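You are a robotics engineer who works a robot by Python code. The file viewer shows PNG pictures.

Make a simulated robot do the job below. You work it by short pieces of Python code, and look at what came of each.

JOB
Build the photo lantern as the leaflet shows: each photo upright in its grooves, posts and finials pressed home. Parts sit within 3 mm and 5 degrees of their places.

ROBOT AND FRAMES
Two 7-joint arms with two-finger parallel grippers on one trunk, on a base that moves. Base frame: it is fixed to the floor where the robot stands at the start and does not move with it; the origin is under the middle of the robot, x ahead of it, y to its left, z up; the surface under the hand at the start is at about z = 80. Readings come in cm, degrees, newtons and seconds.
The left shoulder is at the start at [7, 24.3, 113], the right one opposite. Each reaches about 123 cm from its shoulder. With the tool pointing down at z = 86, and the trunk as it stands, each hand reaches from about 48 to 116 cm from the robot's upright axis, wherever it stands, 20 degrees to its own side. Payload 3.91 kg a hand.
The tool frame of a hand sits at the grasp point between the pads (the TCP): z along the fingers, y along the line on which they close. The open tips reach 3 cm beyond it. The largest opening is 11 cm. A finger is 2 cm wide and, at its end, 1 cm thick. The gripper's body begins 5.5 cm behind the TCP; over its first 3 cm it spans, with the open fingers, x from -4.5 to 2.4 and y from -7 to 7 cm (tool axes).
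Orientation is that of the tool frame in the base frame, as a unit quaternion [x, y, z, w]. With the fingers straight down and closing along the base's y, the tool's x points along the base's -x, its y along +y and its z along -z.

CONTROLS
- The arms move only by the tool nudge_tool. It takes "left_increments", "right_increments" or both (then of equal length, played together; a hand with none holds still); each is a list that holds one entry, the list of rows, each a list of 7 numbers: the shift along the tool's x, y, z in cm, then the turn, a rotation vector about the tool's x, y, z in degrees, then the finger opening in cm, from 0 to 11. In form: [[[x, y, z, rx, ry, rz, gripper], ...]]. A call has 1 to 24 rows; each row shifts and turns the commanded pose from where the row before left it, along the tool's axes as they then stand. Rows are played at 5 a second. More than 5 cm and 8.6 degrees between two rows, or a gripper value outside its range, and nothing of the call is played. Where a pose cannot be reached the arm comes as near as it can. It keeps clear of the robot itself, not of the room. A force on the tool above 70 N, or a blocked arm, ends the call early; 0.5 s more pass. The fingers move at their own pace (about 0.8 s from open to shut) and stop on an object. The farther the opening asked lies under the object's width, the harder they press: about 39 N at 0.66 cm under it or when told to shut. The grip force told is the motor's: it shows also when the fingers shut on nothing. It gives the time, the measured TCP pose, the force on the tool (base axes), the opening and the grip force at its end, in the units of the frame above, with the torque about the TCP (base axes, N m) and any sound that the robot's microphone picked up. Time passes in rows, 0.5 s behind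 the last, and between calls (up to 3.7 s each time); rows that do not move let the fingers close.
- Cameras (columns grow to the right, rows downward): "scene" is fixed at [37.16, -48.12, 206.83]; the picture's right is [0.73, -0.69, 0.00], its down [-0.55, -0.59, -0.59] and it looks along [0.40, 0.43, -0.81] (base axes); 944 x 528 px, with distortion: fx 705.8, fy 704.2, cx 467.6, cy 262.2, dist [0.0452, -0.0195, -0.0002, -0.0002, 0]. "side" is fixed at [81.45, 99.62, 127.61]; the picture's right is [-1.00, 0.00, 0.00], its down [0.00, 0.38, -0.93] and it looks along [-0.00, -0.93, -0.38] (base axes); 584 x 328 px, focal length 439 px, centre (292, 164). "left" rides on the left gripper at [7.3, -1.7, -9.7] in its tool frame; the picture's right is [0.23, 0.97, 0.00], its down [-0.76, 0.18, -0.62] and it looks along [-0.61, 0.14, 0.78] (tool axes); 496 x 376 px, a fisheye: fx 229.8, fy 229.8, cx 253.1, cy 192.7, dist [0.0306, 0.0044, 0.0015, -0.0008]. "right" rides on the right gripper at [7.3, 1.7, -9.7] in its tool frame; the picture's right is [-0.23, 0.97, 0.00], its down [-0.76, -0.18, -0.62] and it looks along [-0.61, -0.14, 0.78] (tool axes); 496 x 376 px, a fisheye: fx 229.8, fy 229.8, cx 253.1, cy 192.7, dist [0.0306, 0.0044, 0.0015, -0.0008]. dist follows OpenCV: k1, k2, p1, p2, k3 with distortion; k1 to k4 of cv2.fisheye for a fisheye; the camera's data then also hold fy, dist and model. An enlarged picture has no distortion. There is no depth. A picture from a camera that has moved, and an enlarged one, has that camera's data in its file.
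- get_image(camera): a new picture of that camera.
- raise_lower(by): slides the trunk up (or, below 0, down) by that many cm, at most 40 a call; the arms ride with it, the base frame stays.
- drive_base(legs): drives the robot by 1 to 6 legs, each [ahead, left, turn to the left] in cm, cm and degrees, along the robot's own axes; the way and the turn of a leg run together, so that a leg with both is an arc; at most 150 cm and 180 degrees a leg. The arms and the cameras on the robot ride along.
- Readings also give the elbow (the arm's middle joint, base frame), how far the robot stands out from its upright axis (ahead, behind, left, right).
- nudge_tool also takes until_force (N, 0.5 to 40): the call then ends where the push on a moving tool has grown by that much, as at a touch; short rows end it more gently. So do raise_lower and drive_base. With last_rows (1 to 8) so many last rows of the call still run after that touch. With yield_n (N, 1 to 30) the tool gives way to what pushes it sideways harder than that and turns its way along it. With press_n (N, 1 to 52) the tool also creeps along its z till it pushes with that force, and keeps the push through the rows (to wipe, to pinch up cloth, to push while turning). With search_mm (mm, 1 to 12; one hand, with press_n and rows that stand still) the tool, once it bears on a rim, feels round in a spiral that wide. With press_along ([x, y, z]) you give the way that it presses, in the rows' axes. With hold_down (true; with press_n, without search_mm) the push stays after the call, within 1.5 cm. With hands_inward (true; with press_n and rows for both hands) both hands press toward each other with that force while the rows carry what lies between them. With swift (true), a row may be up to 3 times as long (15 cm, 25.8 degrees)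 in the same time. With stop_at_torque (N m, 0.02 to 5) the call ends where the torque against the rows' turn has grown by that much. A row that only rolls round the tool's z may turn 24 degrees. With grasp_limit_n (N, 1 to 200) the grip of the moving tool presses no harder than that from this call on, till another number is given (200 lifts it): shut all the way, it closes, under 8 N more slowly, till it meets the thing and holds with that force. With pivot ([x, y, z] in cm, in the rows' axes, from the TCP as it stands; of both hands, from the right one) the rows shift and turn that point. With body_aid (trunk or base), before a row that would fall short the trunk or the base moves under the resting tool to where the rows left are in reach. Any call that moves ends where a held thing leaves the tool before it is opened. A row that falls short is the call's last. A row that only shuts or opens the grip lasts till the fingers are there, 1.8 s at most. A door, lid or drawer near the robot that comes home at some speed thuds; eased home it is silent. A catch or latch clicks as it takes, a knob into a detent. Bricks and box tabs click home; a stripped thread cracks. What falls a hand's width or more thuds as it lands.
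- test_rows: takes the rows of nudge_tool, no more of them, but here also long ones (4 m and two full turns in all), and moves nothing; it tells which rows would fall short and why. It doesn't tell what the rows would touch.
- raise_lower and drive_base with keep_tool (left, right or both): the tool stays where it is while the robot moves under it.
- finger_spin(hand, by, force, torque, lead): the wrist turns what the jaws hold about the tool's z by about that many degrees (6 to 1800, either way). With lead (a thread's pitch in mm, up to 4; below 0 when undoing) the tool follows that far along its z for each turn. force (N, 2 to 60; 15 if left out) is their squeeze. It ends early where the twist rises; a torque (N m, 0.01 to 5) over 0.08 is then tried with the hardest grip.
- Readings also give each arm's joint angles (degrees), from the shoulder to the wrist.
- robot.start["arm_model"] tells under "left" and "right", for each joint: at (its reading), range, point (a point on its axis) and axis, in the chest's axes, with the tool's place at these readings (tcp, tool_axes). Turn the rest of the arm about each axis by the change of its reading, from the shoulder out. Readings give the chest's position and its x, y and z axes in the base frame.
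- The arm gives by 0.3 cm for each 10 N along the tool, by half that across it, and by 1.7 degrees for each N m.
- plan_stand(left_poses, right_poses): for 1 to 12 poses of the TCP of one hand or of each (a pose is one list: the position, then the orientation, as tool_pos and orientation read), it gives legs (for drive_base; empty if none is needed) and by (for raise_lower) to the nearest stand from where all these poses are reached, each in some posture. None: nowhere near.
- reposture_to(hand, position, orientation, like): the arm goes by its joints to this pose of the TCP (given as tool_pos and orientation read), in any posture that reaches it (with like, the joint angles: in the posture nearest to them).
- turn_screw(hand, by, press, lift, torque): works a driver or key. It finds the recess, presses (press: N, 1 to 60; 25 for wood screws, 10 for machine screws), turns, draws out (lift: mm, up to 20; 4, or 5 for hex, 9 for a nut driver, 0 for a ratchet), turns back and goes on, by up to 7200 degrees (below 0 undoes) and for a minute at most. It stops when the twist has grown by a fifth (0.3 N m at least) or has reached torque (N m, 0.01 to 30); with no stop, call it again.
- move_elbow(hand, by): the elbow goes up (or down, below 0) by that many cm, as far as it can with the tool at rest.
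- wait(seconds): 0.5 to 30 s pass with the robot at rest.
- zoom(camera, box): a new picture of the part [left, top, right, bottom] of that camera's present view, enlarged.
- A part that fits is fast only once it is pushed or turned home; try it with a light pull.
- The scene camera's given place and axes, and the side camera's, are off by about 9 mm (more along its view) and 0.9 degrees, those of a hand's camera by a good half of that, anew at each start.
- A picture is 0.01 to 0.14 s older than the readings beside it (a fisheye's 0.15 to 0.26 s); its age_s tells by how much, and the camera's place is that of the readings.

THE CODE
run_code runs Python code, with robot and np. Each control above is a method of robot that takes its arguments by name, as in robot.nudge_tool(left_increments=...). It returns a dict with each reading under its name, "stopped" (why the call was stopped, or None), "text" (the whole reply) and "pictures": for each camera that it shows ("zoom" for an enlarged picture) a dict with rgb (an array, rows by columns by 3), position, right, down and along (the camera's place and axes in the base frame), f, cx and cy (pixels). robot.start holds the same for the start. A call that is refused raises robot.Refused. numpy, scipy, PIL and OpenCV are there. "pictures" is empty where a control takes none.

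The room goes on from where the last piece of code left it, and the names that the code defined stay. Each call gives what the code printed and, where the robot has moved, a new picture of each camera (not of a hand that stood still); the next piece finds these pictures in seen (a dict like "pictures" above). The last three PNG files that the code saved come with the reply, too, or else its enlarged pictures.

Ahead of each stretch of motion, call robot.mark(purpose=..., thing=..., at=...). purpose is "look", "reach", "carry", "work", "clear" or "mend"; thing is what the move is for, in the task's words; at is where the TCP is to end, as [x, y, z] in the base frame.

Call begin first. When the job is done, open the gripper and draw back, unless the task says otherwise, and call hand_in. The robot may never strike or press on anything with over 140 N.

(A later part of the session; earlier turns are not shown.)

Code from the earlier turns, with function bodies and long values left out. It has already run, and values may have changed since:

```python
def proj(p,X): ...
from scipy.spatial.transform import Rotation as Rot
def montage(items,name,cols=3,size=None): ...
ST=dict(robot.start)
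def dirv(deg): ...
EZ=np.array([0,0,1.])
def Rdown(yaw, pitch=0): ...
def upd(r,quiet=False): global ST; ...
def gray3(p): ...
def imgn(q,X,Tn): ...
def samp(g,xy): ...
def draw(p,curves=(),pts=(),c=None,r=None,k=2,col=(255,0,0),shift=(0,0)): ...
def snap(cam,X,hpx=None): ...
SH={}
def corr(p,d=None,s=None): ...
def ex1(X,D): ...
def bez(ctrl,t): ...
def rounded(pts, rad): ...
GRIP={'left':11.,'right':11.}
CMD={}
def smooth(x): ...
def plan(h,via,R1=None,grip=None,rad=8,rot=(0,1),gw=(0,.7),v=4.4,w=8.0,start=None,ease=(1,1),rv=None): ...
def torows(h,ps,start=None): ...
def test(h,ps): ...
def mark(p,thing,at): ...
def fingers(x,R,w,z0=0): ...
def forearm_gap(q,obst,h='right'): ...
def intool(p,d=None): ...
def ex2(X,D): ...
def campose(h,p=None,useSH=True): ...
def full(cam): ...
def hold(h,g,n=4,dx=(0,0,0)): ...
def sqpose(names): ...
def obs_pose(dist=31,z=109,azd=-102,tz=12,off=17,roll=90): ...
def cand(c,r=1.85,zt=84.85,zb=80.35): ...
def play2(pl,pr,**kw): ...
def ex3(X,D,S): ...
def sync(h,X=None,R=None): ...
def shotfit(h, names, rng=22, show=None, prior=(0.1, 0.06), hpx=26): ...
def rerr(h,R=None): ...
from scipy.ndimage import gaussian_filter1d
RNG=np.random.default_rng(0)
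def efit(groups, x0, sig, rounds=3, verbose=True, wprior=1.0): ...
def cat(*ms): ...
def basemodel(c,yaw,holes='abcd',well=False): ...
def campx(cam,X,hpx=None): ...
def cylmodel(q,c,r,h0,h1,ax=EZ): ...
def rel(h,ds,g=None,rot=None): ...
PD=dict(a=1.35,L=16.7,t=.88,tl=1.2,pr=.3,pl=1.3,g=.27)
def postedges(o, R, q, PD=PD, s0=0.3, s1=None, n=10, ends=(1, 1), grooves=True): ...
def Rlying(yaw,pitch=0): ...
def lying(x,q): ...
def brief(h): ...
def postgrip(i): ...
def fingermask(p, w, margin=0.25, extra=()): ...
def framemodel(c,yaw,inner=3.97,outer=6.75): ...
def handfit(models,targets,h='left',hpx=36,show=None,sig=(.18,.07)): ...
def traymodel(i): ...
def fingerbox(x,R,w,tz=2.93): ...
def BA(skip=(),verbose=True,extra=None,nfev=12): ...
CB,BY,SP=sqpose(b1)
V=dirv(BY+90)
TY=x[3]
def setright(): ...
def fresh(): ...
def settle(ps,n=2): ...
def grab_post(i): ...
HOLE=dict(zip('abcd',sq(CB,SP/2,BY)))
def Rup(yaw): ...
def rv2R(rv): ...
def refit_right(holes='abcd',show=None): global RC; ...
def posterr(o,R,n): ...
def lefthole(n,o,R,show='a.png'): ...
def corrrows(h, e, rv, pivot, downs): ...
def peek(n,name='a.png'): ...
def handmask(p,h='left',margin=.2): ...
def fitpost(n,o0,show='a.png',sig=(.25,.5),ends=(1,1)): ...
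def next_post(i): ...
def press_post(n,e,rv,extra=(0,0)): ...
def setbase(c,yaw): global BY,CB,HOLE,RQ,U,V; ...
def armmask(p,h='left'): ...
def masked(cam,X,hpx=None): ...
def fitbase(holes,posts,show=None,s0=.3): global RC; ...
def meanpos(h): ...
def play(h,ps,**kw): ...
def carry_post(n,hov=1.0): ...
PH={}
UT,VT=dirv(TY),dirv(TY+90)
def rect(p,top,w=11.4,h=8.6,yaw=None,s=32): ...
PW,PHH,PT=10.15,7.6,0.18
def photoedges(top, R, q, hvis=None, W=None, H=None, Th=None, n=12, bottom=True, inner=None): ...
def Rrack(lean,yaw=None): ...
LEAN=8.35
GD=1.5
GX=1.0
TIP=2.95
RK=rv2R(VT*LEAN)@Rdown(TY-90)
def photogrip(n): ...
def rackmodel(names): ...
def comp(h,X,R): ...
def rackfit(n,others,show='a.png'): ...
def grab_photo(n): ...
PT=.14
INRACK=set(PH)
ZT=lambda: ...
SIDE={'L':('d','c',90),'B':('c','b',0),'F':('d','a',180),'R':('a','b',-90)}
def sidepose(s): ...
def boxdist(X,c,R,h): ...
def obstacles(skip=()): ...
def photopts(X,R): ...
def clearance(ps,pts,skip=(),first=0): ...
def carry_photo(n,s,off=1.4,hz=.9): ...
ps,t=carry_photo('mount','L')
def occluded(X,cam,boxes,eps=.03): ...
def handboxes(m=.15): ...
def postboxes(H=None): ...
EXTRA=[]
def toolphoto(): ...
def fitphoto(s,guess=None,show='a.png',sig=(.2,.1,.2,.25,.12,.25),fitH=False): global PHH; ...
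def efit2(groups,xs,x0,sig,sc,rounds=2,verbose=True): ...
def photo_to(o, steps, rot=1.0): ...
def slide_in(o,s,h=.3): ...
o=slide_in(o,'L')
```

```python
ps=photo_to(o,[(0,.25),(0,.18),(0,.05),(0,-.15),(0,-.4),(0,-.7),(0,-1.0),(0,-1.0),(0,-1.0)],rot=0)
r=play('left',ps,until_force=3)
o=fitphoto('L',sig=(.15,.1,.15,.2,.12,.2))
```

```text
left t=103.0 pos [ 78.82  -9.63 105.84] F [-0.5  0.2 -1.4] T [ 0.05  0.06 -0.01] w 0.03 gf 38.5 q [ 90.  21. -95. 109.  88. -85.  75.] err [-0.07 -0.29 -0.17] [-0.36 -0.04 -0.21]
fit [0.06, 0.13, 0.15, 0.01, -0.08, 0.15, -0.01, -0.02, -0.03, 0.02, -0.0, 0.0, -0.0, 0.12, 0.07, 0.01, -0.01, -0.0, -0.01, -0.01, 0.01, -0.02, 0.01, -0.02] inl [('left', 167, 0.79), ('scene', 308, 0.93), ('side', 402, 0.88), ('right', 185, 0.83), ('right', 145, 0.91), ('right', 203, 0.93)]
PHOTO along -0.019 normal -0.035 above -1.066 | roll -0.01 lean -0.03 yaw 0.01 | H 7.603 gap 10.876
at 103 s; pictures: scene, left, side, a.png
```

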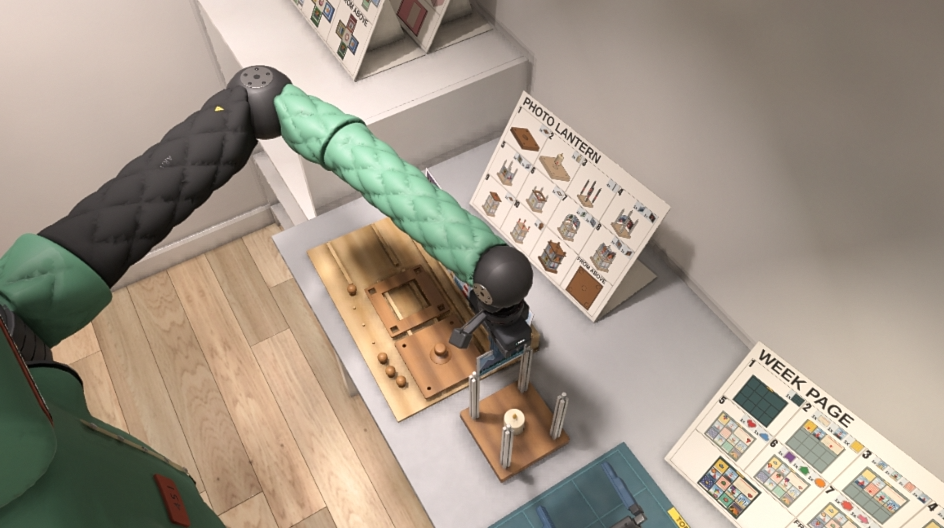

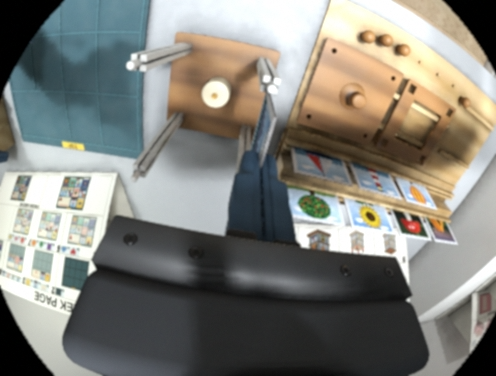

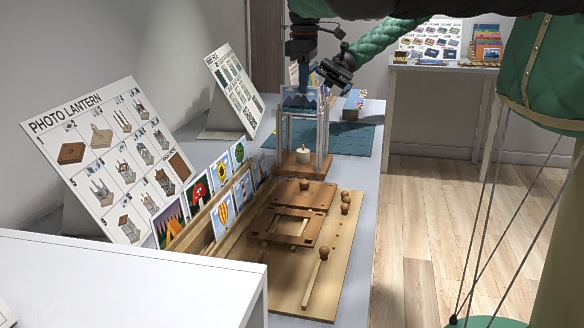

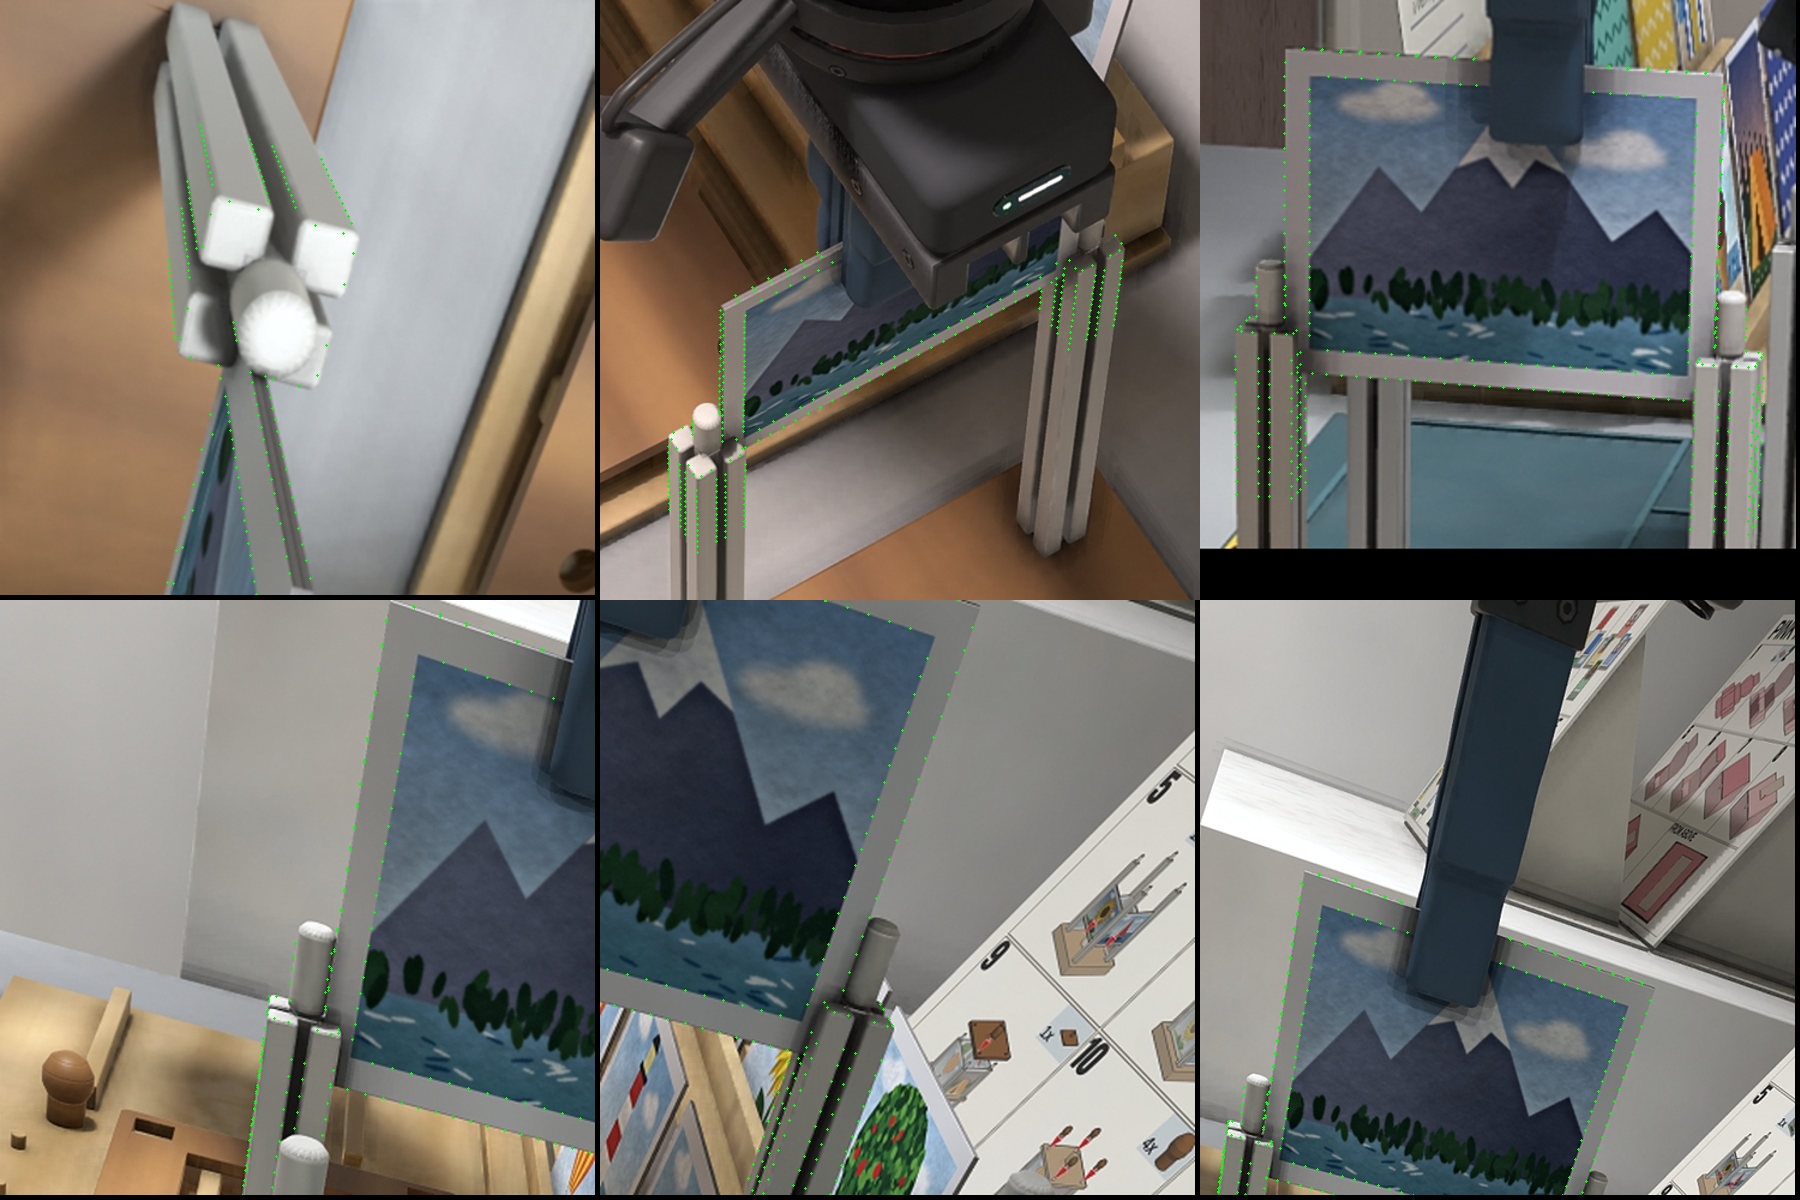

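```python
def downdir():
    Rv=campose('left')[1];Rc=CMD['left'][1];d=-EZ+Rc@Rv.T@(-EZ);return d/np.linalg.norm(d)
def slide_down(o,floor,force=5):
    D=o['bot'][2]-floor;d=downdir();x,R=CMD['left'];c=-o['n']*o['nn']*.7-o['w']*o['d']*.5
    mark('work','photo',x+D*d)
    n=int(np.ceil((D-.5)/1.5));st=list(np.linspace(0,D-.5,n+1)[1:])+[D-.25,D-.05,D+.15,D+.35]
    z0=meanpos('left')[2]
    r=play('left',[(x+c+s*d,R,GRIP['left']) for s in st],until_force=force)
    print('went',z0-meanpos('left')[2],'of',D)
def overview(name='a.png'):
    ims=[draw(snap('side',CB+[0,0,9],46),c=CB+[0,0,9],r=164,k=2),draw(snap('right',CB+[0,0,9],85),k=1.32),draw(snap('scene',CB+[0,0,8],52),c=CB+[0,0,8],r=262,k=1.25)]
    montage(ims,name,3)
slide_down(o,CB[2]);overview()
```

```text
left t=110.2 pos [78.88 -9.33 91.17] F [-0.8  0.1  1.2] T [ 0.01 -0.03  0.02] w 0.03 gf 39.1 q [  82.   20. -102.  105.   79.  -78.   74.] err [ 0.08 -0.07  0.22] [-0.36 -0.02 -0.2 ]
  >> ["stopped in row 14 (left hand): the force on the tool changed by as much as was asked; the commanded pose now lies on the row's line, as far along as the tool got"]
went 14.701491968906538 of 14.741169011180318
at 110 s; pictures: scene, left, side, a.png
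```

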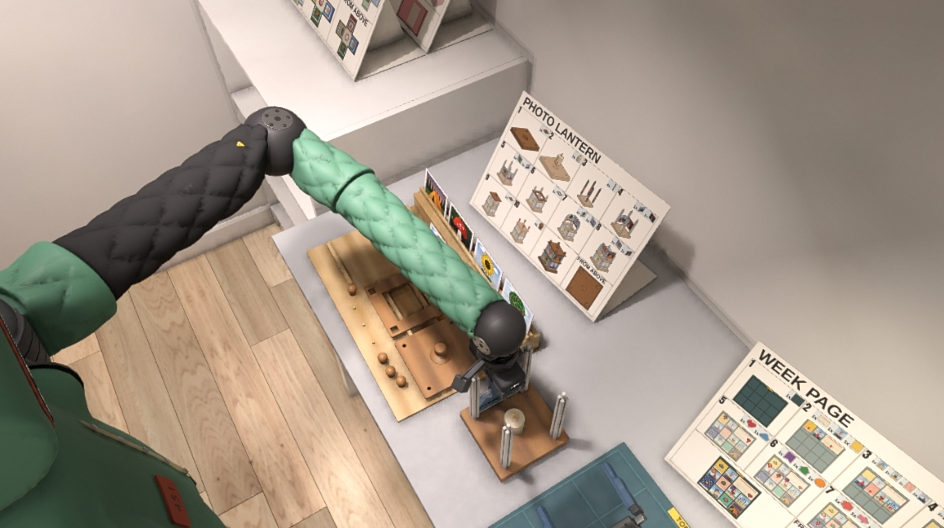

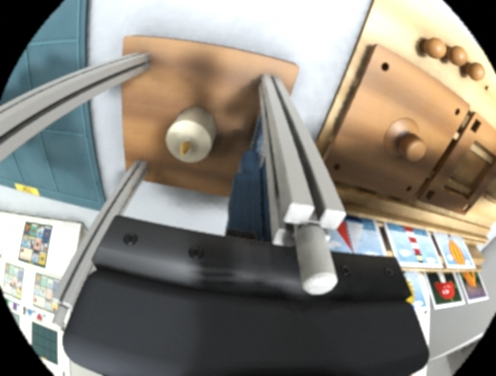

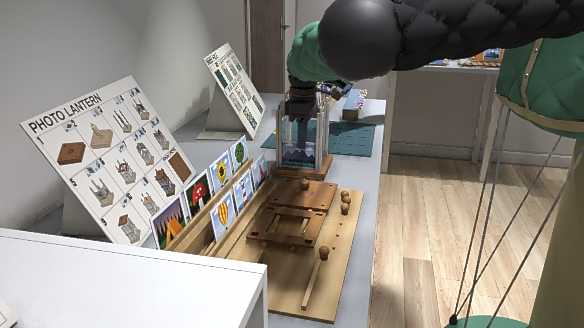

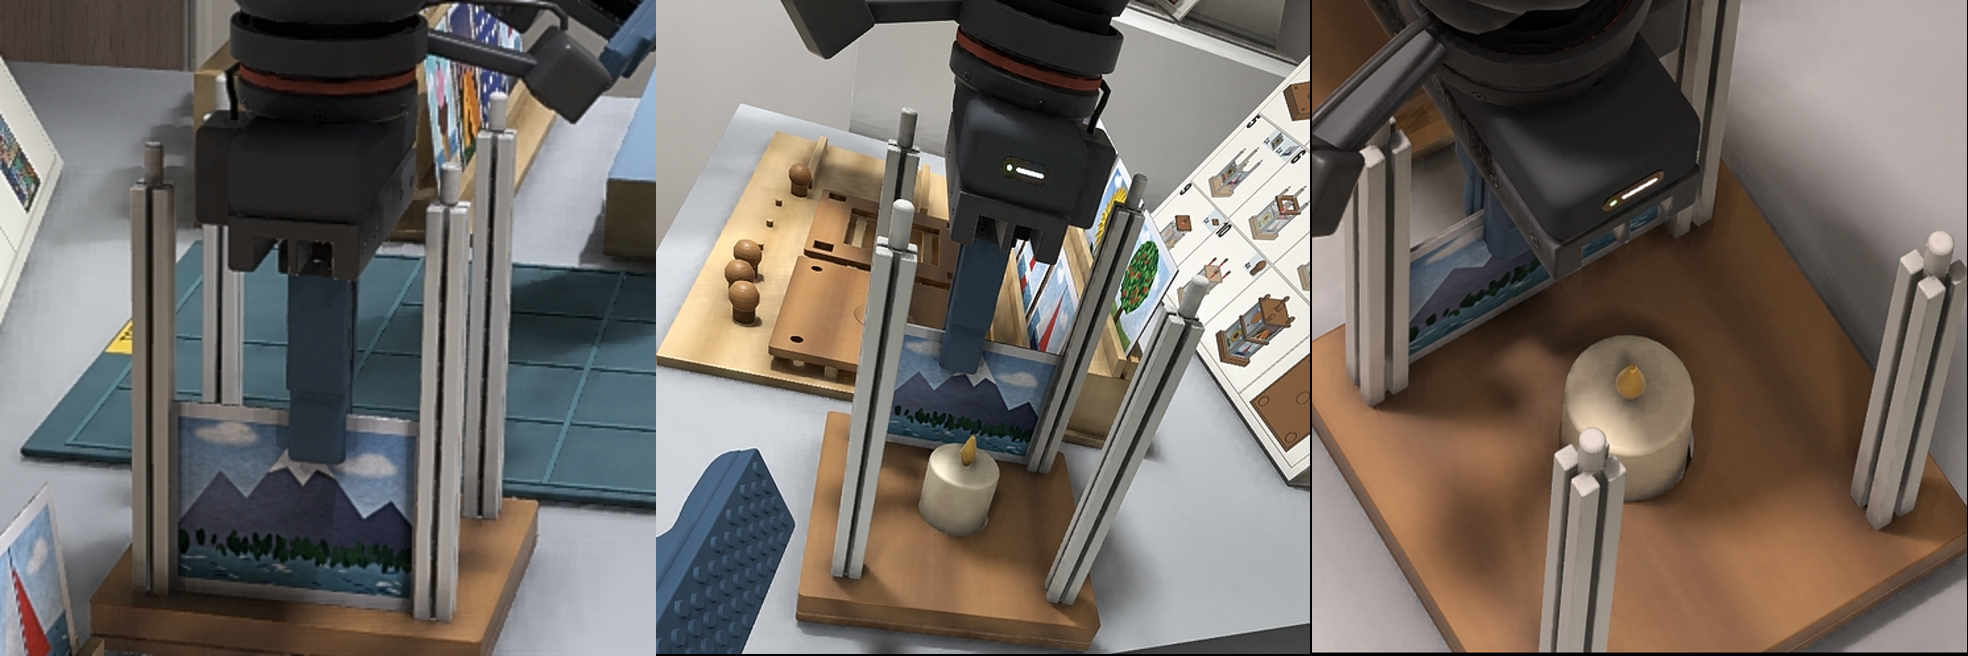

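```python
def handpts(X,R,w=1.8):
    g=[[a,b,c] for a in(-1,1) for b in(-w/2-1.1,w/2+1.1) for c in(3,0)]+[[a,b,-5.5] for a in(-2.4,2.4) for b in(-5.7,-3,0,3,5.7)]+[[-4.5,b,-7] for b in(-2,0,2)]+[[a,b,-9.3] for a in(6.5,9) for b in(-3.3,-1.7,0)]
    return X+np.array(g,float)@R.T
NEIGH={'mount':['tent'],'mush':['ball','tent'],'sun':['light','ball'],'boat':['tree','light'],'tree':['light'],'light':['ball'],'ball':['tent'],'tent':[]}
def next_photo(n,zup=105.5,go=True):
    x,R=CMD['left'];g=photogrip(n);pre=g-3.2*RK[:,2];up=x.copy();up[2]=max(zup,x[2]+5.5)
    over=pre-RK[:,2]*max(3,(up[2]-1-pre[2]))
    ang=np.degrees(Rot.from_matrix(RK@R.T).magnitude())
    L1=up[2]-x[2];Lt=L1+np.linalg.norm(over-up)+np.linalg.norm(pre-over)
    g0=GRIP['left'];GRIP['left']=1.8
    ps=plan('left',[up,over,pre],RK,1.8,rad=[4.5,7],rot=((L1-2)/Lt,.9),w=7.5);GRIP['left']=g0
    clearance([(x,R,0)]+ps,handpts)
    if not go: return
    mark('clear','photo',up)
    play('left',rel('left',[[0,0,0]],1.8))
    mark('reach','photo',g)
    play('left',settle(ps))
    rackfit(n,[o for o in NEIGH[n] if o in INRACK])
next_photo('mush',go=False)
```

```text
['postc 1.3', 'pind 1.8', 'postd 3.1', 'postd 3.5', 'pinc 4.8', 'pinc 5.7', 'pinc 7.6', 'pinc 9.8', 'tree 9.9', 'sun 9.4', 'sun 9.0', 'sun 8.7', 'sun 8.4', 'sun 8.3', 'mush 8.1', 'mush 6.0', 'mush 3.4', 'mush 2.5']
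at 110 s; pictures: none, as the robot has not moved
```

```python
def fetch(n,s,zup=105.5):
    next_photo(n,zup)
    fitbase('','abcd',s0=9.5)
    grab_photo(n)
    CMD['left']=(photogrip(n),CMD['left'][1])
    ps,t=carry_photo(n,s)
    m,nr,_=sidepose(s);end=t-1.4*nr;end[2]=FLOOR+PHH+TIP-GD
    mark('carry','photo',end)
    play('left',settle(ps));INRACK.discard(n)
    return fitphoto(s)
FLOOR=CB[2]
o=fetch('mush','B')
```

```text
['postc 1.3', 'pind 1.8', 'postd 3.1', 'postd 3.5', 'pinc 4.8', 'pinc 5.7', 'pinc 7.6', 'pinc 9.8', 'tree 9.9', 'sun 9.4', 'sun 9.0', 'sun 8.7', 'sun 8.4', 'sun 8.3', 'mush 8.1', 'mush 6.0', 'mush 3.4', 'mush 2.5']
left t=111.2 pos [78.89 -9.31 91.14] F [-0.5 -0.3 -0.3] T [ 0.01 -0.02 -0.03] w 1.77 gf 0.2 q [  82.   20. -102.  105.   79.  -78.   74.] err [ 0.01  0.02 -0.03] [-0.3   0.03 -0.2 ]
left t=115.2 pos [101.07  22.91  97.56] F [-0.1  0.2 -0.6] T [ 0.02 -0.01  0.03] w 1.77 gf 0.1 q [ 86.  38. -96.  82.  92. -87. -60.] err [-0.1  -0.04 -0.05] [-0.07 -0.06 -0.11]
fit [0.036, 0.189, -0.078, -0.009, 0.011, 0.02] sd [0.011, 0.016, 0.033, 0.046, 0.04, 0.035] inl [('left', 145, 0.95), ('left', 96, 0.89), ('left', 57, 1.0)]
vis err [-0.04  0.03 -0.04] [-0.08 -0.05 -0.09]
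fit [0.064, 0.079, -0.046, -0.015, -0.004, 0.008, -0.001, -0.01, 0.003] sd [0.006, 0.006, 0.03, 0.016, 0.017, 0.018, 0.026, 0.027, 0.025] inl [('scene', 338, 0.83), ('side', 430, 0.7), ('right', 230, 0.7), ('right', 402, 0.77)]
[ 78.63 -14.97  82.21] -13.106810069397486
left t=117.6 pos [100.67  22.96  94.54] F [-1.4  0.3 -0.6] T [-0.01  0.08 -0.04] w 0.04 gf 38.6 q [ 83.  37. -97.  81.  90. -85. -60.] err [-0.07 -0.07 -0.08] [ 0.05  0.2  -0.26]
['step 0.0', 'sun 1.2', 'sun 1.1', 'sun 3.8', 'sun 7.3', 'sun 9.0', 'sun 9.5', 'tree 9.5', 'pinc 9.1', 'pinc 5.8', 'pinc 4.5', 'pinc 4.2', 'pinc 3.7', 'pinc 1.6', 'pinc 1.1']
left t=121.5 pos [ 85.51 -15.52 108.01] F [-0.2 -0.5  0.3] T [-0.01  0.    0.02] w 0.04 gf 38.3 q [ 90.  14. -93.  96.  89. -87. -21.] err [ 0.05 -0.06  0.04] [-0.03 -0.1  -0.1 ]
fit [0.05, 0.03, 0.01, -0.18, -0.12, 0.05, 0.0, 0.0, 0.02, -0.0, -0.01, 0.0, 0.04, -0.05, -0.03, 0.02, 0.02, -0.0, -0.02, -0.0, 0.01, -0.01, -0.03, -0.0] inl [('left', 125, 0.69), ('scene', 339, 0.92), ('side', 371, 0.88), ('right', 191, 0.92), ('right', 247, 0.9), ('right', 129, 0.9)]
PHOTO along -0.111 normal 1.580 above 0.968 | roll -0.19 lean -0.22 yaw -0.03 | H 7.602 gap 10.837
at 121 s; pictures: scene, left, side, a.png
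```

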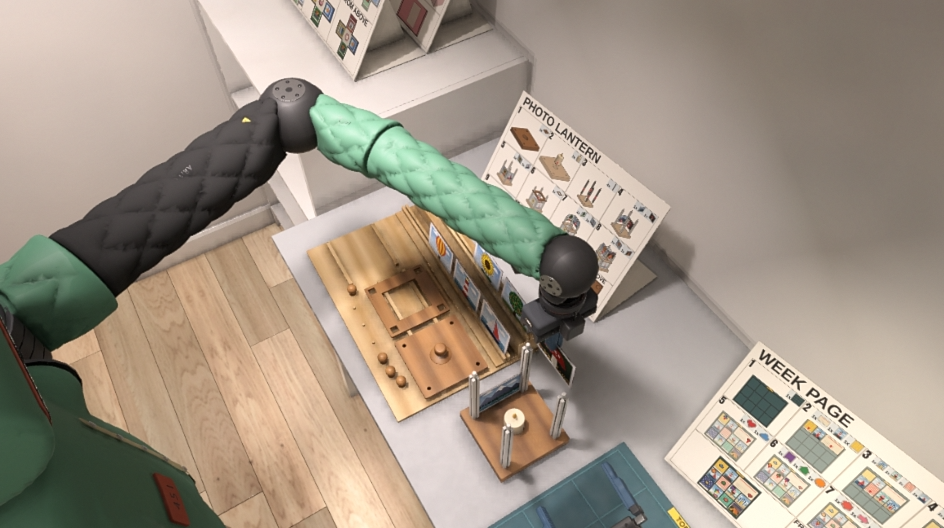

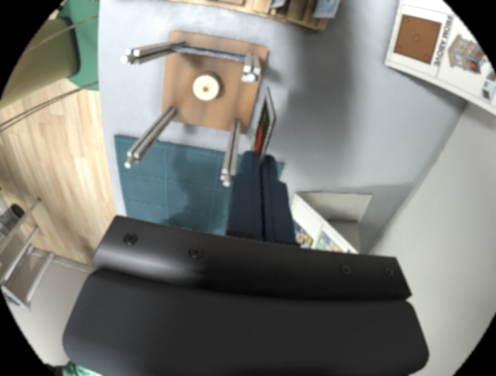

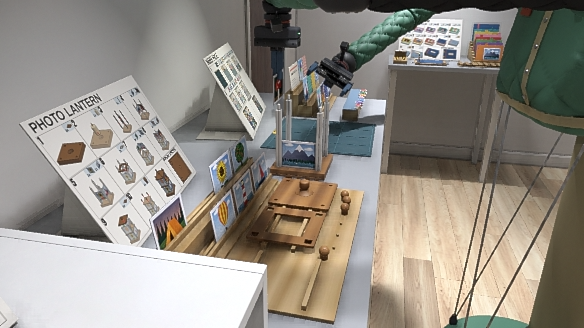

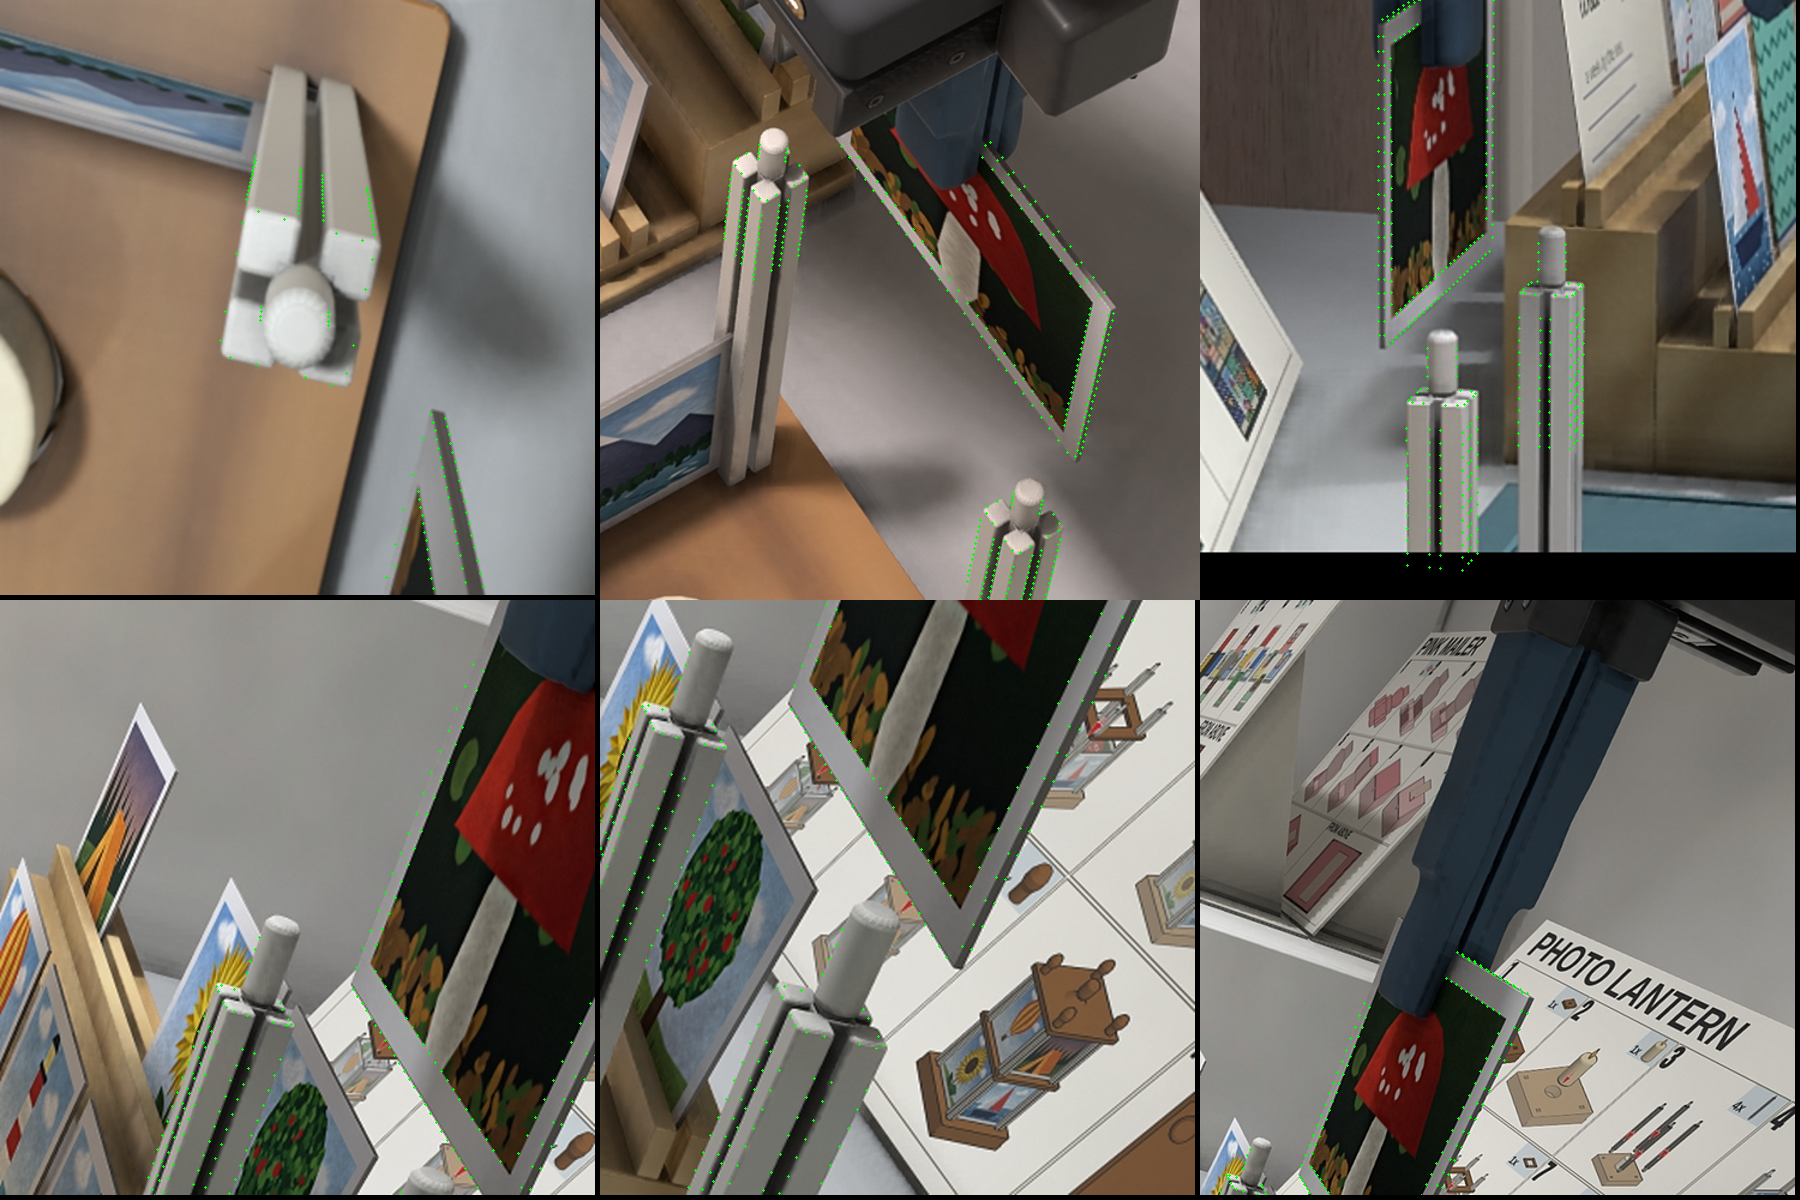

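```python
def insert(o,s,force=4):
    ps=photo_to(o,[(0,min(o['z'],.25)),(0,.15),(0,0.0),(0,-.2),(0,-.5),(0,-1.0)],rot=.7)
    x,R,g=ps[-1];Rv=campose('left')[1];d=-EZ+CMD['left'][1]@Rv.T@(-EZ);d/=np.linalg.norm(d)
    D=o['bot'][2]-o['z']-1.0-FLOOR;n=int(np.ceil((D-.5)/1.6));st=list(np.linspace(0,D-.5,n+1)[1:])+[D-.25,D-.05,D+.15,D+.35]
    ps+=[(x+s_*d,R,g) for s_ in st]
    mark('work','photo',x+D*d);z0=meanpos('left')[2]
    r=play('left',ps,until_force=force)
    went=z0-meanpos('left')[2];print('went %.2f of %.2f'%(went,o['bot'][2]-FLOOR));overview('b.png');return went-(o['bot'][2]-FLOOR)
o=slide_in(o,'B')
if abs(o['n'])<.25 and abs(o['w'])<.15: insert(o,'B')
```

```text
left t=122.7 pos [ 83.99 -15.14 107.31] F [-0.7 -0.2  0.1] T [-0.07  0.    0.  ] w 0.04 gf 38.6 q [ 90.  15. -93.  98.  89. -87. -20.] err [ 0.  -0.1 -0. ] [ 0.01  0.25 -0.17]
fit [0.11, 0.04, 0.11, -0.09, -0.19, 0.09, 0.01, -0.0, 0.0, -0.0, -0.02, -0.0, 0.08, 0.01, -0.01, 0.02, 0.0, -0.0, -0.02, -0.01, 0.03, -0.02, -0.01, -0.01] inl [('left', 170, 0.73), ('scene', 317, 0.92), ('side', 347, 0.9), ('right', 233, 0.92), ('right', 240, 0.89), ('right', 130, 0.85)]
PHOTO along 0.035 normal -0.089 above 0.359 | roll 0.05 lean 0.27 yaw -0.06 | H 7.599 gap 10.862
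left t=124.2 pos [ 83.86 -15.12 106.97] F [-0.5  0.5  1.3] T [-0.06  0.02  0.  ] w 0.04 gf 38.1 q [ 89.  15. -93.  98.  89. -87. -20.] err [-0.16 -0.01 16.15] [ 0.11  0.4  -0.26]
  >> ["stopped in row 5 (left hand): the force on the tool changed by as much as was asked; the commanded pose now lies on the row's line, as far along as the tool got"]
went 0.35 of 16.15
at 124 s; pictures: scene, left, side, a.png, b.png
```

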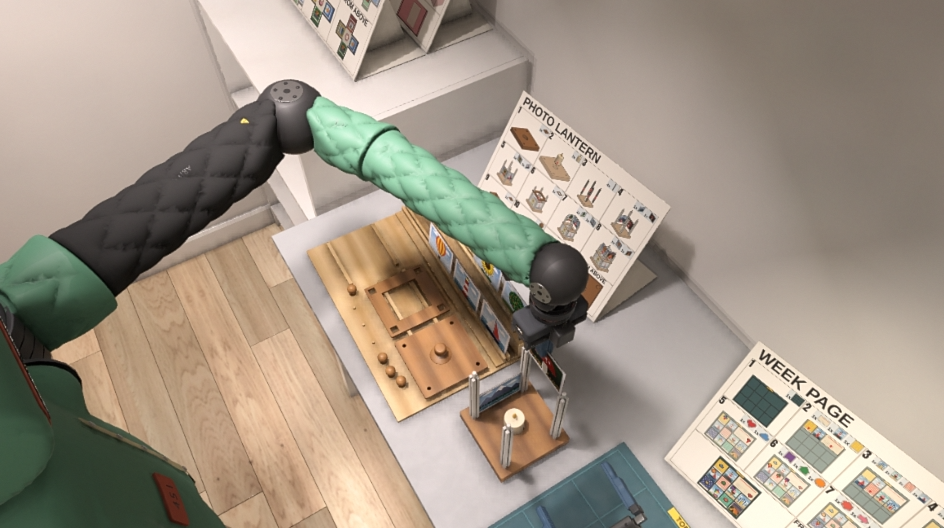

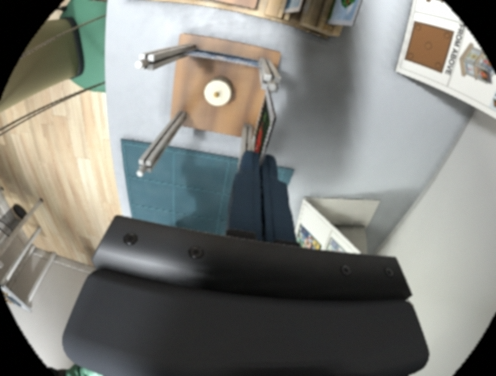

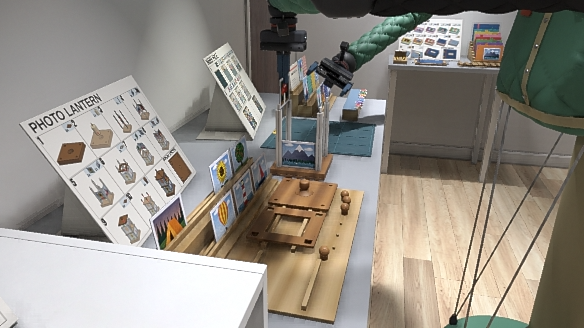

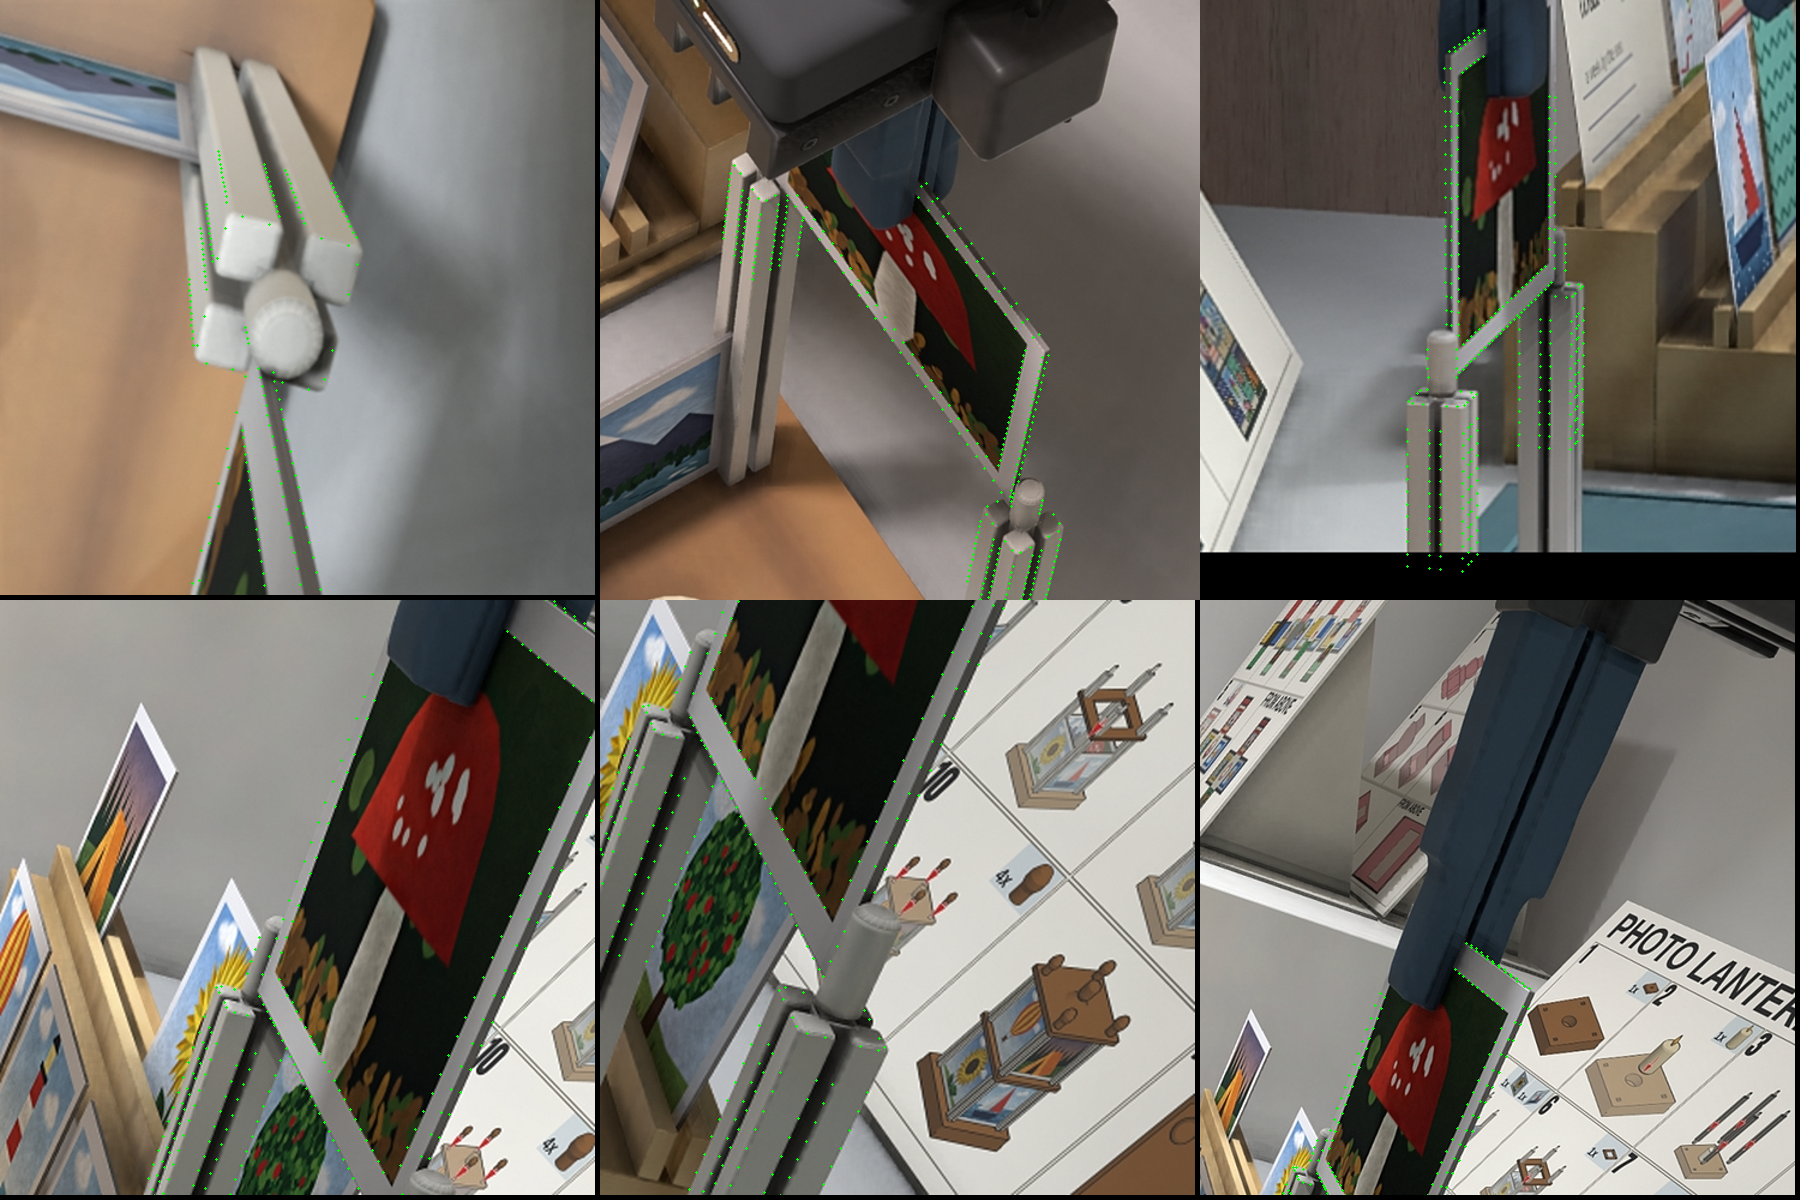

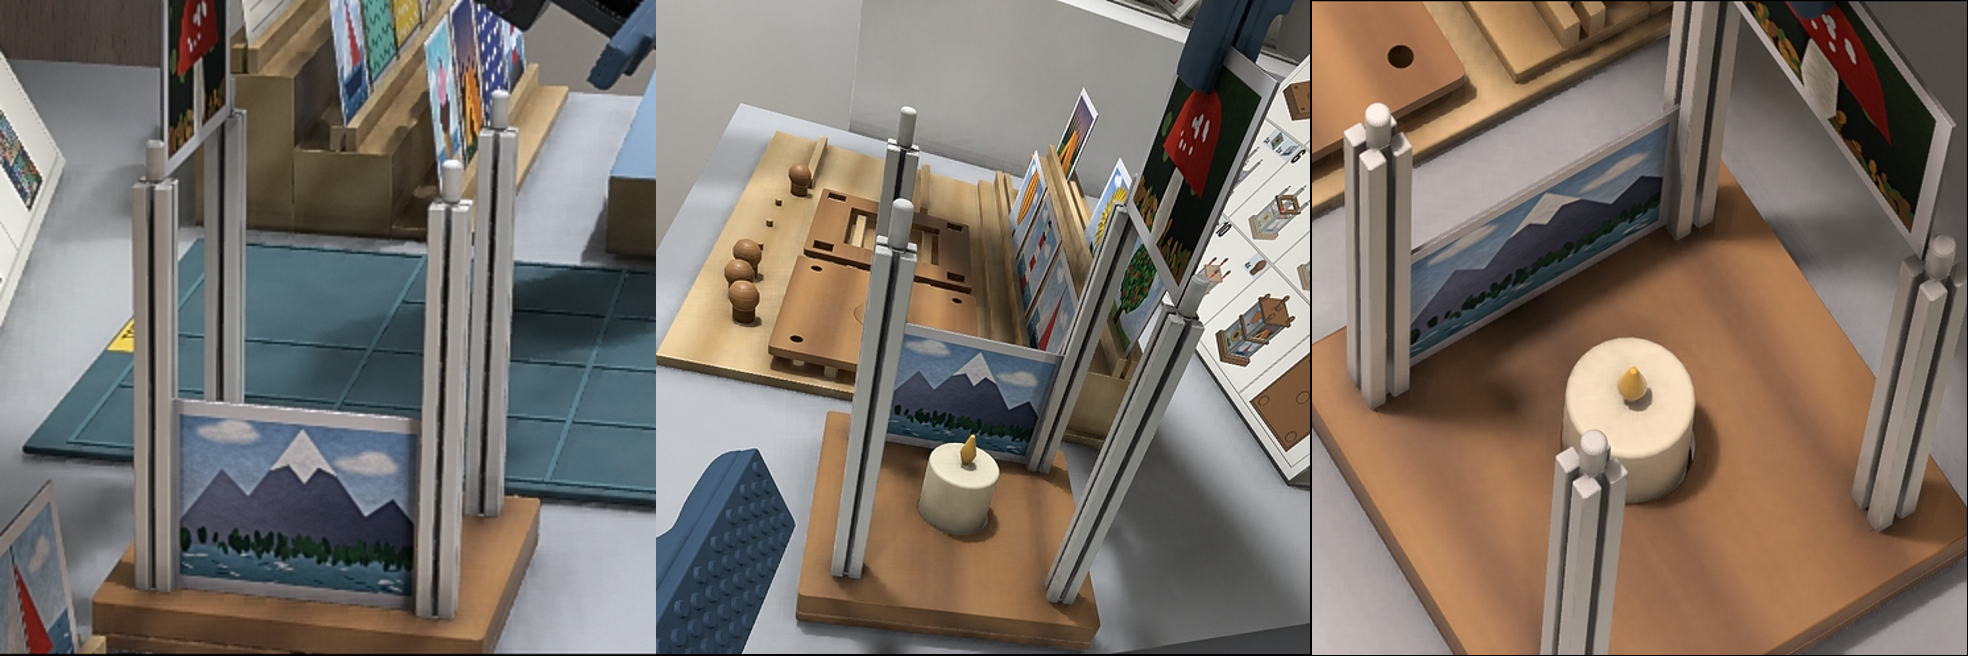

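```python
o=fitphoto('B',sig=(.15,.1,.15,.2,.12,.2))
```

```text
fit [0.08, -0.02, 0.19, -0.15, -0.11, 0.17, 0.02, 0.01, 0.0, 0.0, 0.02, 0.0, 0.0, 0.0, 0.04, 0.01, 0.01, -0.02, -0.02, -0.0, 0.02, -0.0, -0.03, -0.04] inl [('left', 173, 0.77), ('scene', 309, 0.9), ('side', 355, 0.85), ('right', 240, 0.92), ('right', 243, 0.92), ('right', 137, 0.82)]
PHOTO along 0.049 normal -0.205 above 0.046 | roll 0.02 lean 0.34 yaw 0.02 | H 7.604 gap 10.871
at 124 s; pictures: a.png
```

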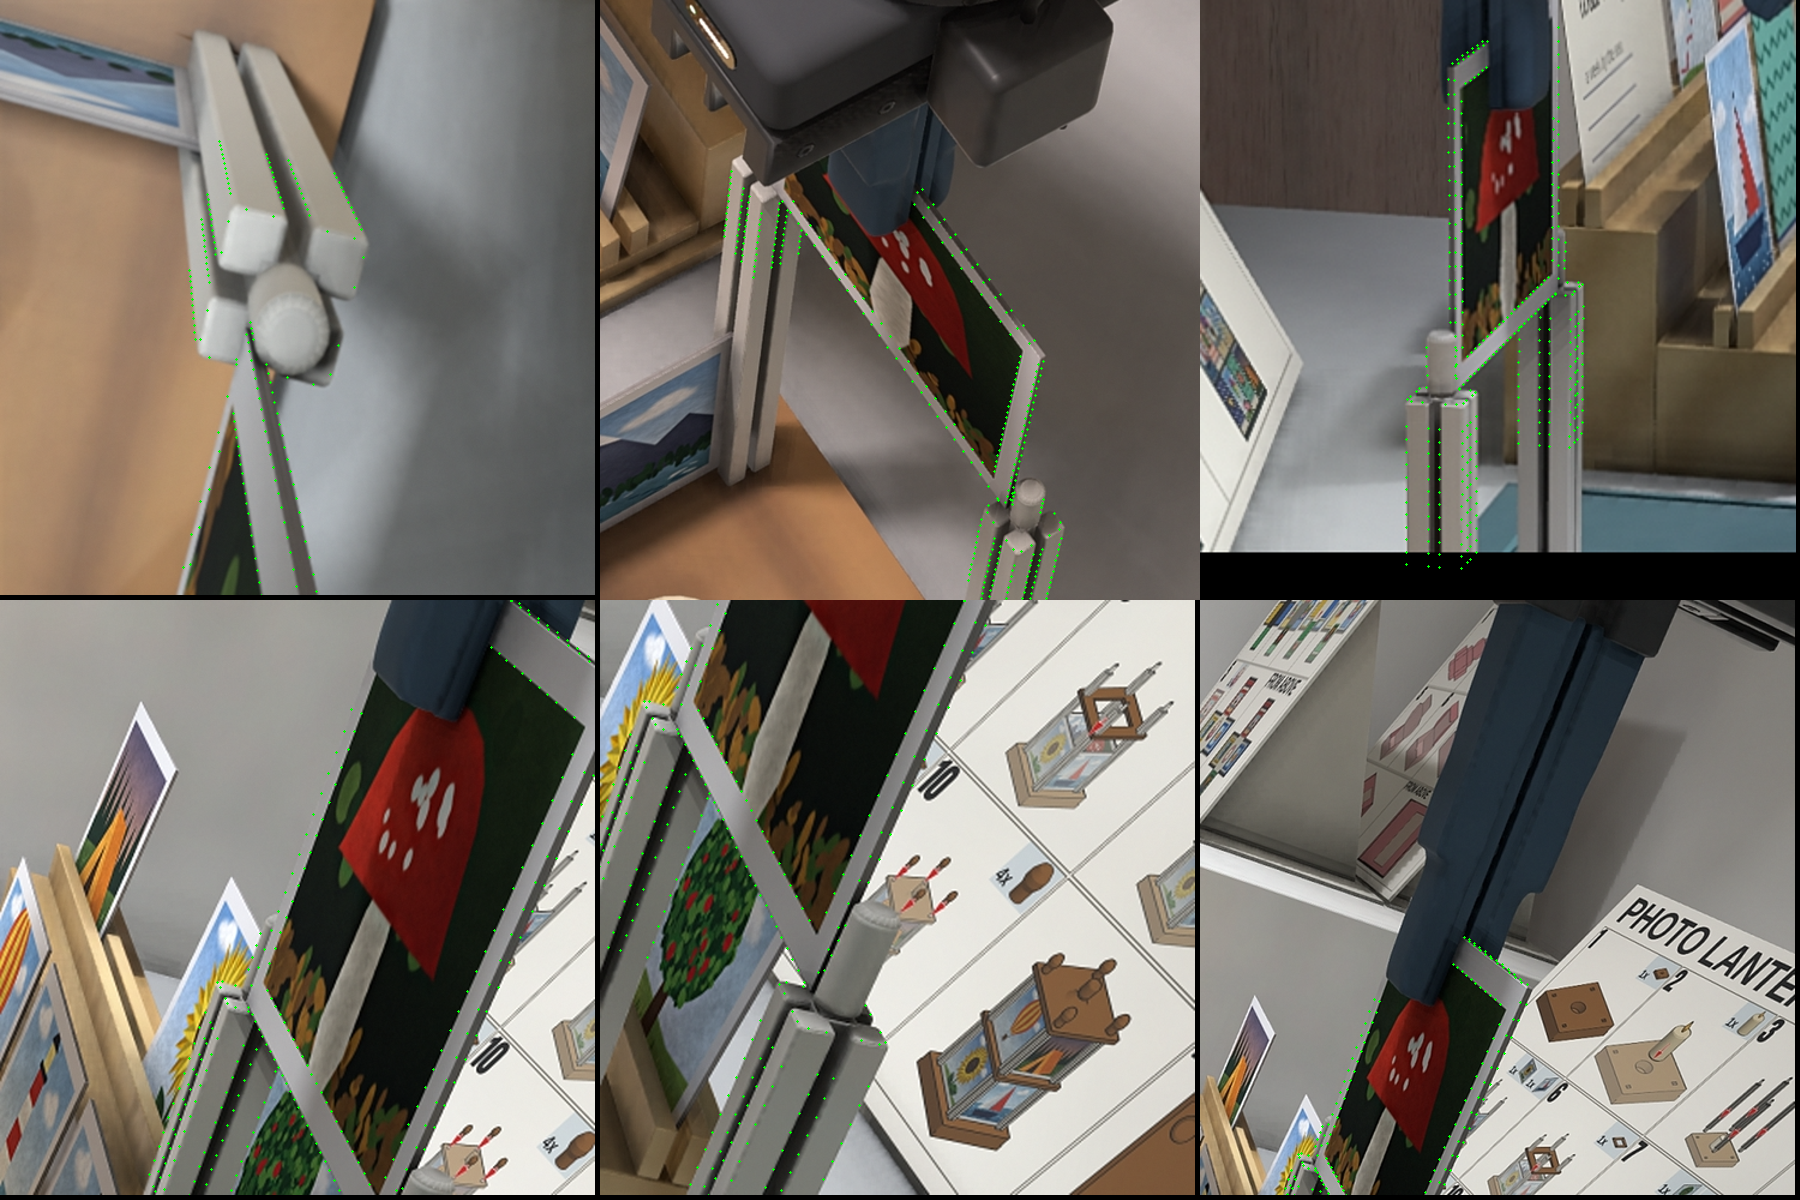

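```python
mark('mend','photo',CMD['left'][0]+.22*o['nn']-[0,0,1])
def feel_in(o,over=.05,n=6,f=2):
    tot=-(o['n']+np.sign(o['n'])*over);c=-o['w']*o['d']*.6
    z0=meanpos('left')[2]
    r=play('left',rel('left',[c+o['nn']*tot*(i+1)/n for i in range(n)]+[c+o['nn']*tot]*2),press_n=f)
    print('sank',z0-meanpos('left')[2])
feel_in(o)
upd(robot.wait(seconds=.5),True);fresh();CMD['left']=(meanpos('left'),CMD['left'][1])
o=fitphoto('B',sig=(.15,.1,.15,.2,.12,.2))
```

```text
left t=126.0 pos [ 84.18 -15.2  106.66] F [-0.4 -0.8  0. ] T [ 0.    0.01 -0.01] w 0.04 gf 38.3 q [ 89.  14. -93.  97.  89. -87. -20.] err [ 0.03  0.05 -0.28] [ 0.13  0.33 -0.23]
sank 0.27609912712844675
fit [0.12, -0.03, 0.17, -0.04, -0.02, 0.1, -0.0, 0.04, -0.0, 0.03, -0.03, -0.0, 0.01, 0.03, 0.02, 0.01, -0.0, 0.0, -0.03, -0.01, 0.03, -0.03, 0.01, -0.02] inl [('left', 164, 0.74), ('scene', 306, 0.94), ('side', 341, 0.85), ('right', 227, 0.93), ('right', 243, 0.9), ('right', 145, 0.88)]
PHOTO along 0.007 normal 0.063 above -0.235 | roll -0.08 lean 0.14 yaw -0.01 | H 7.599 gap 10.853
at 127 s; pictures: scene, left, side, a.png
```

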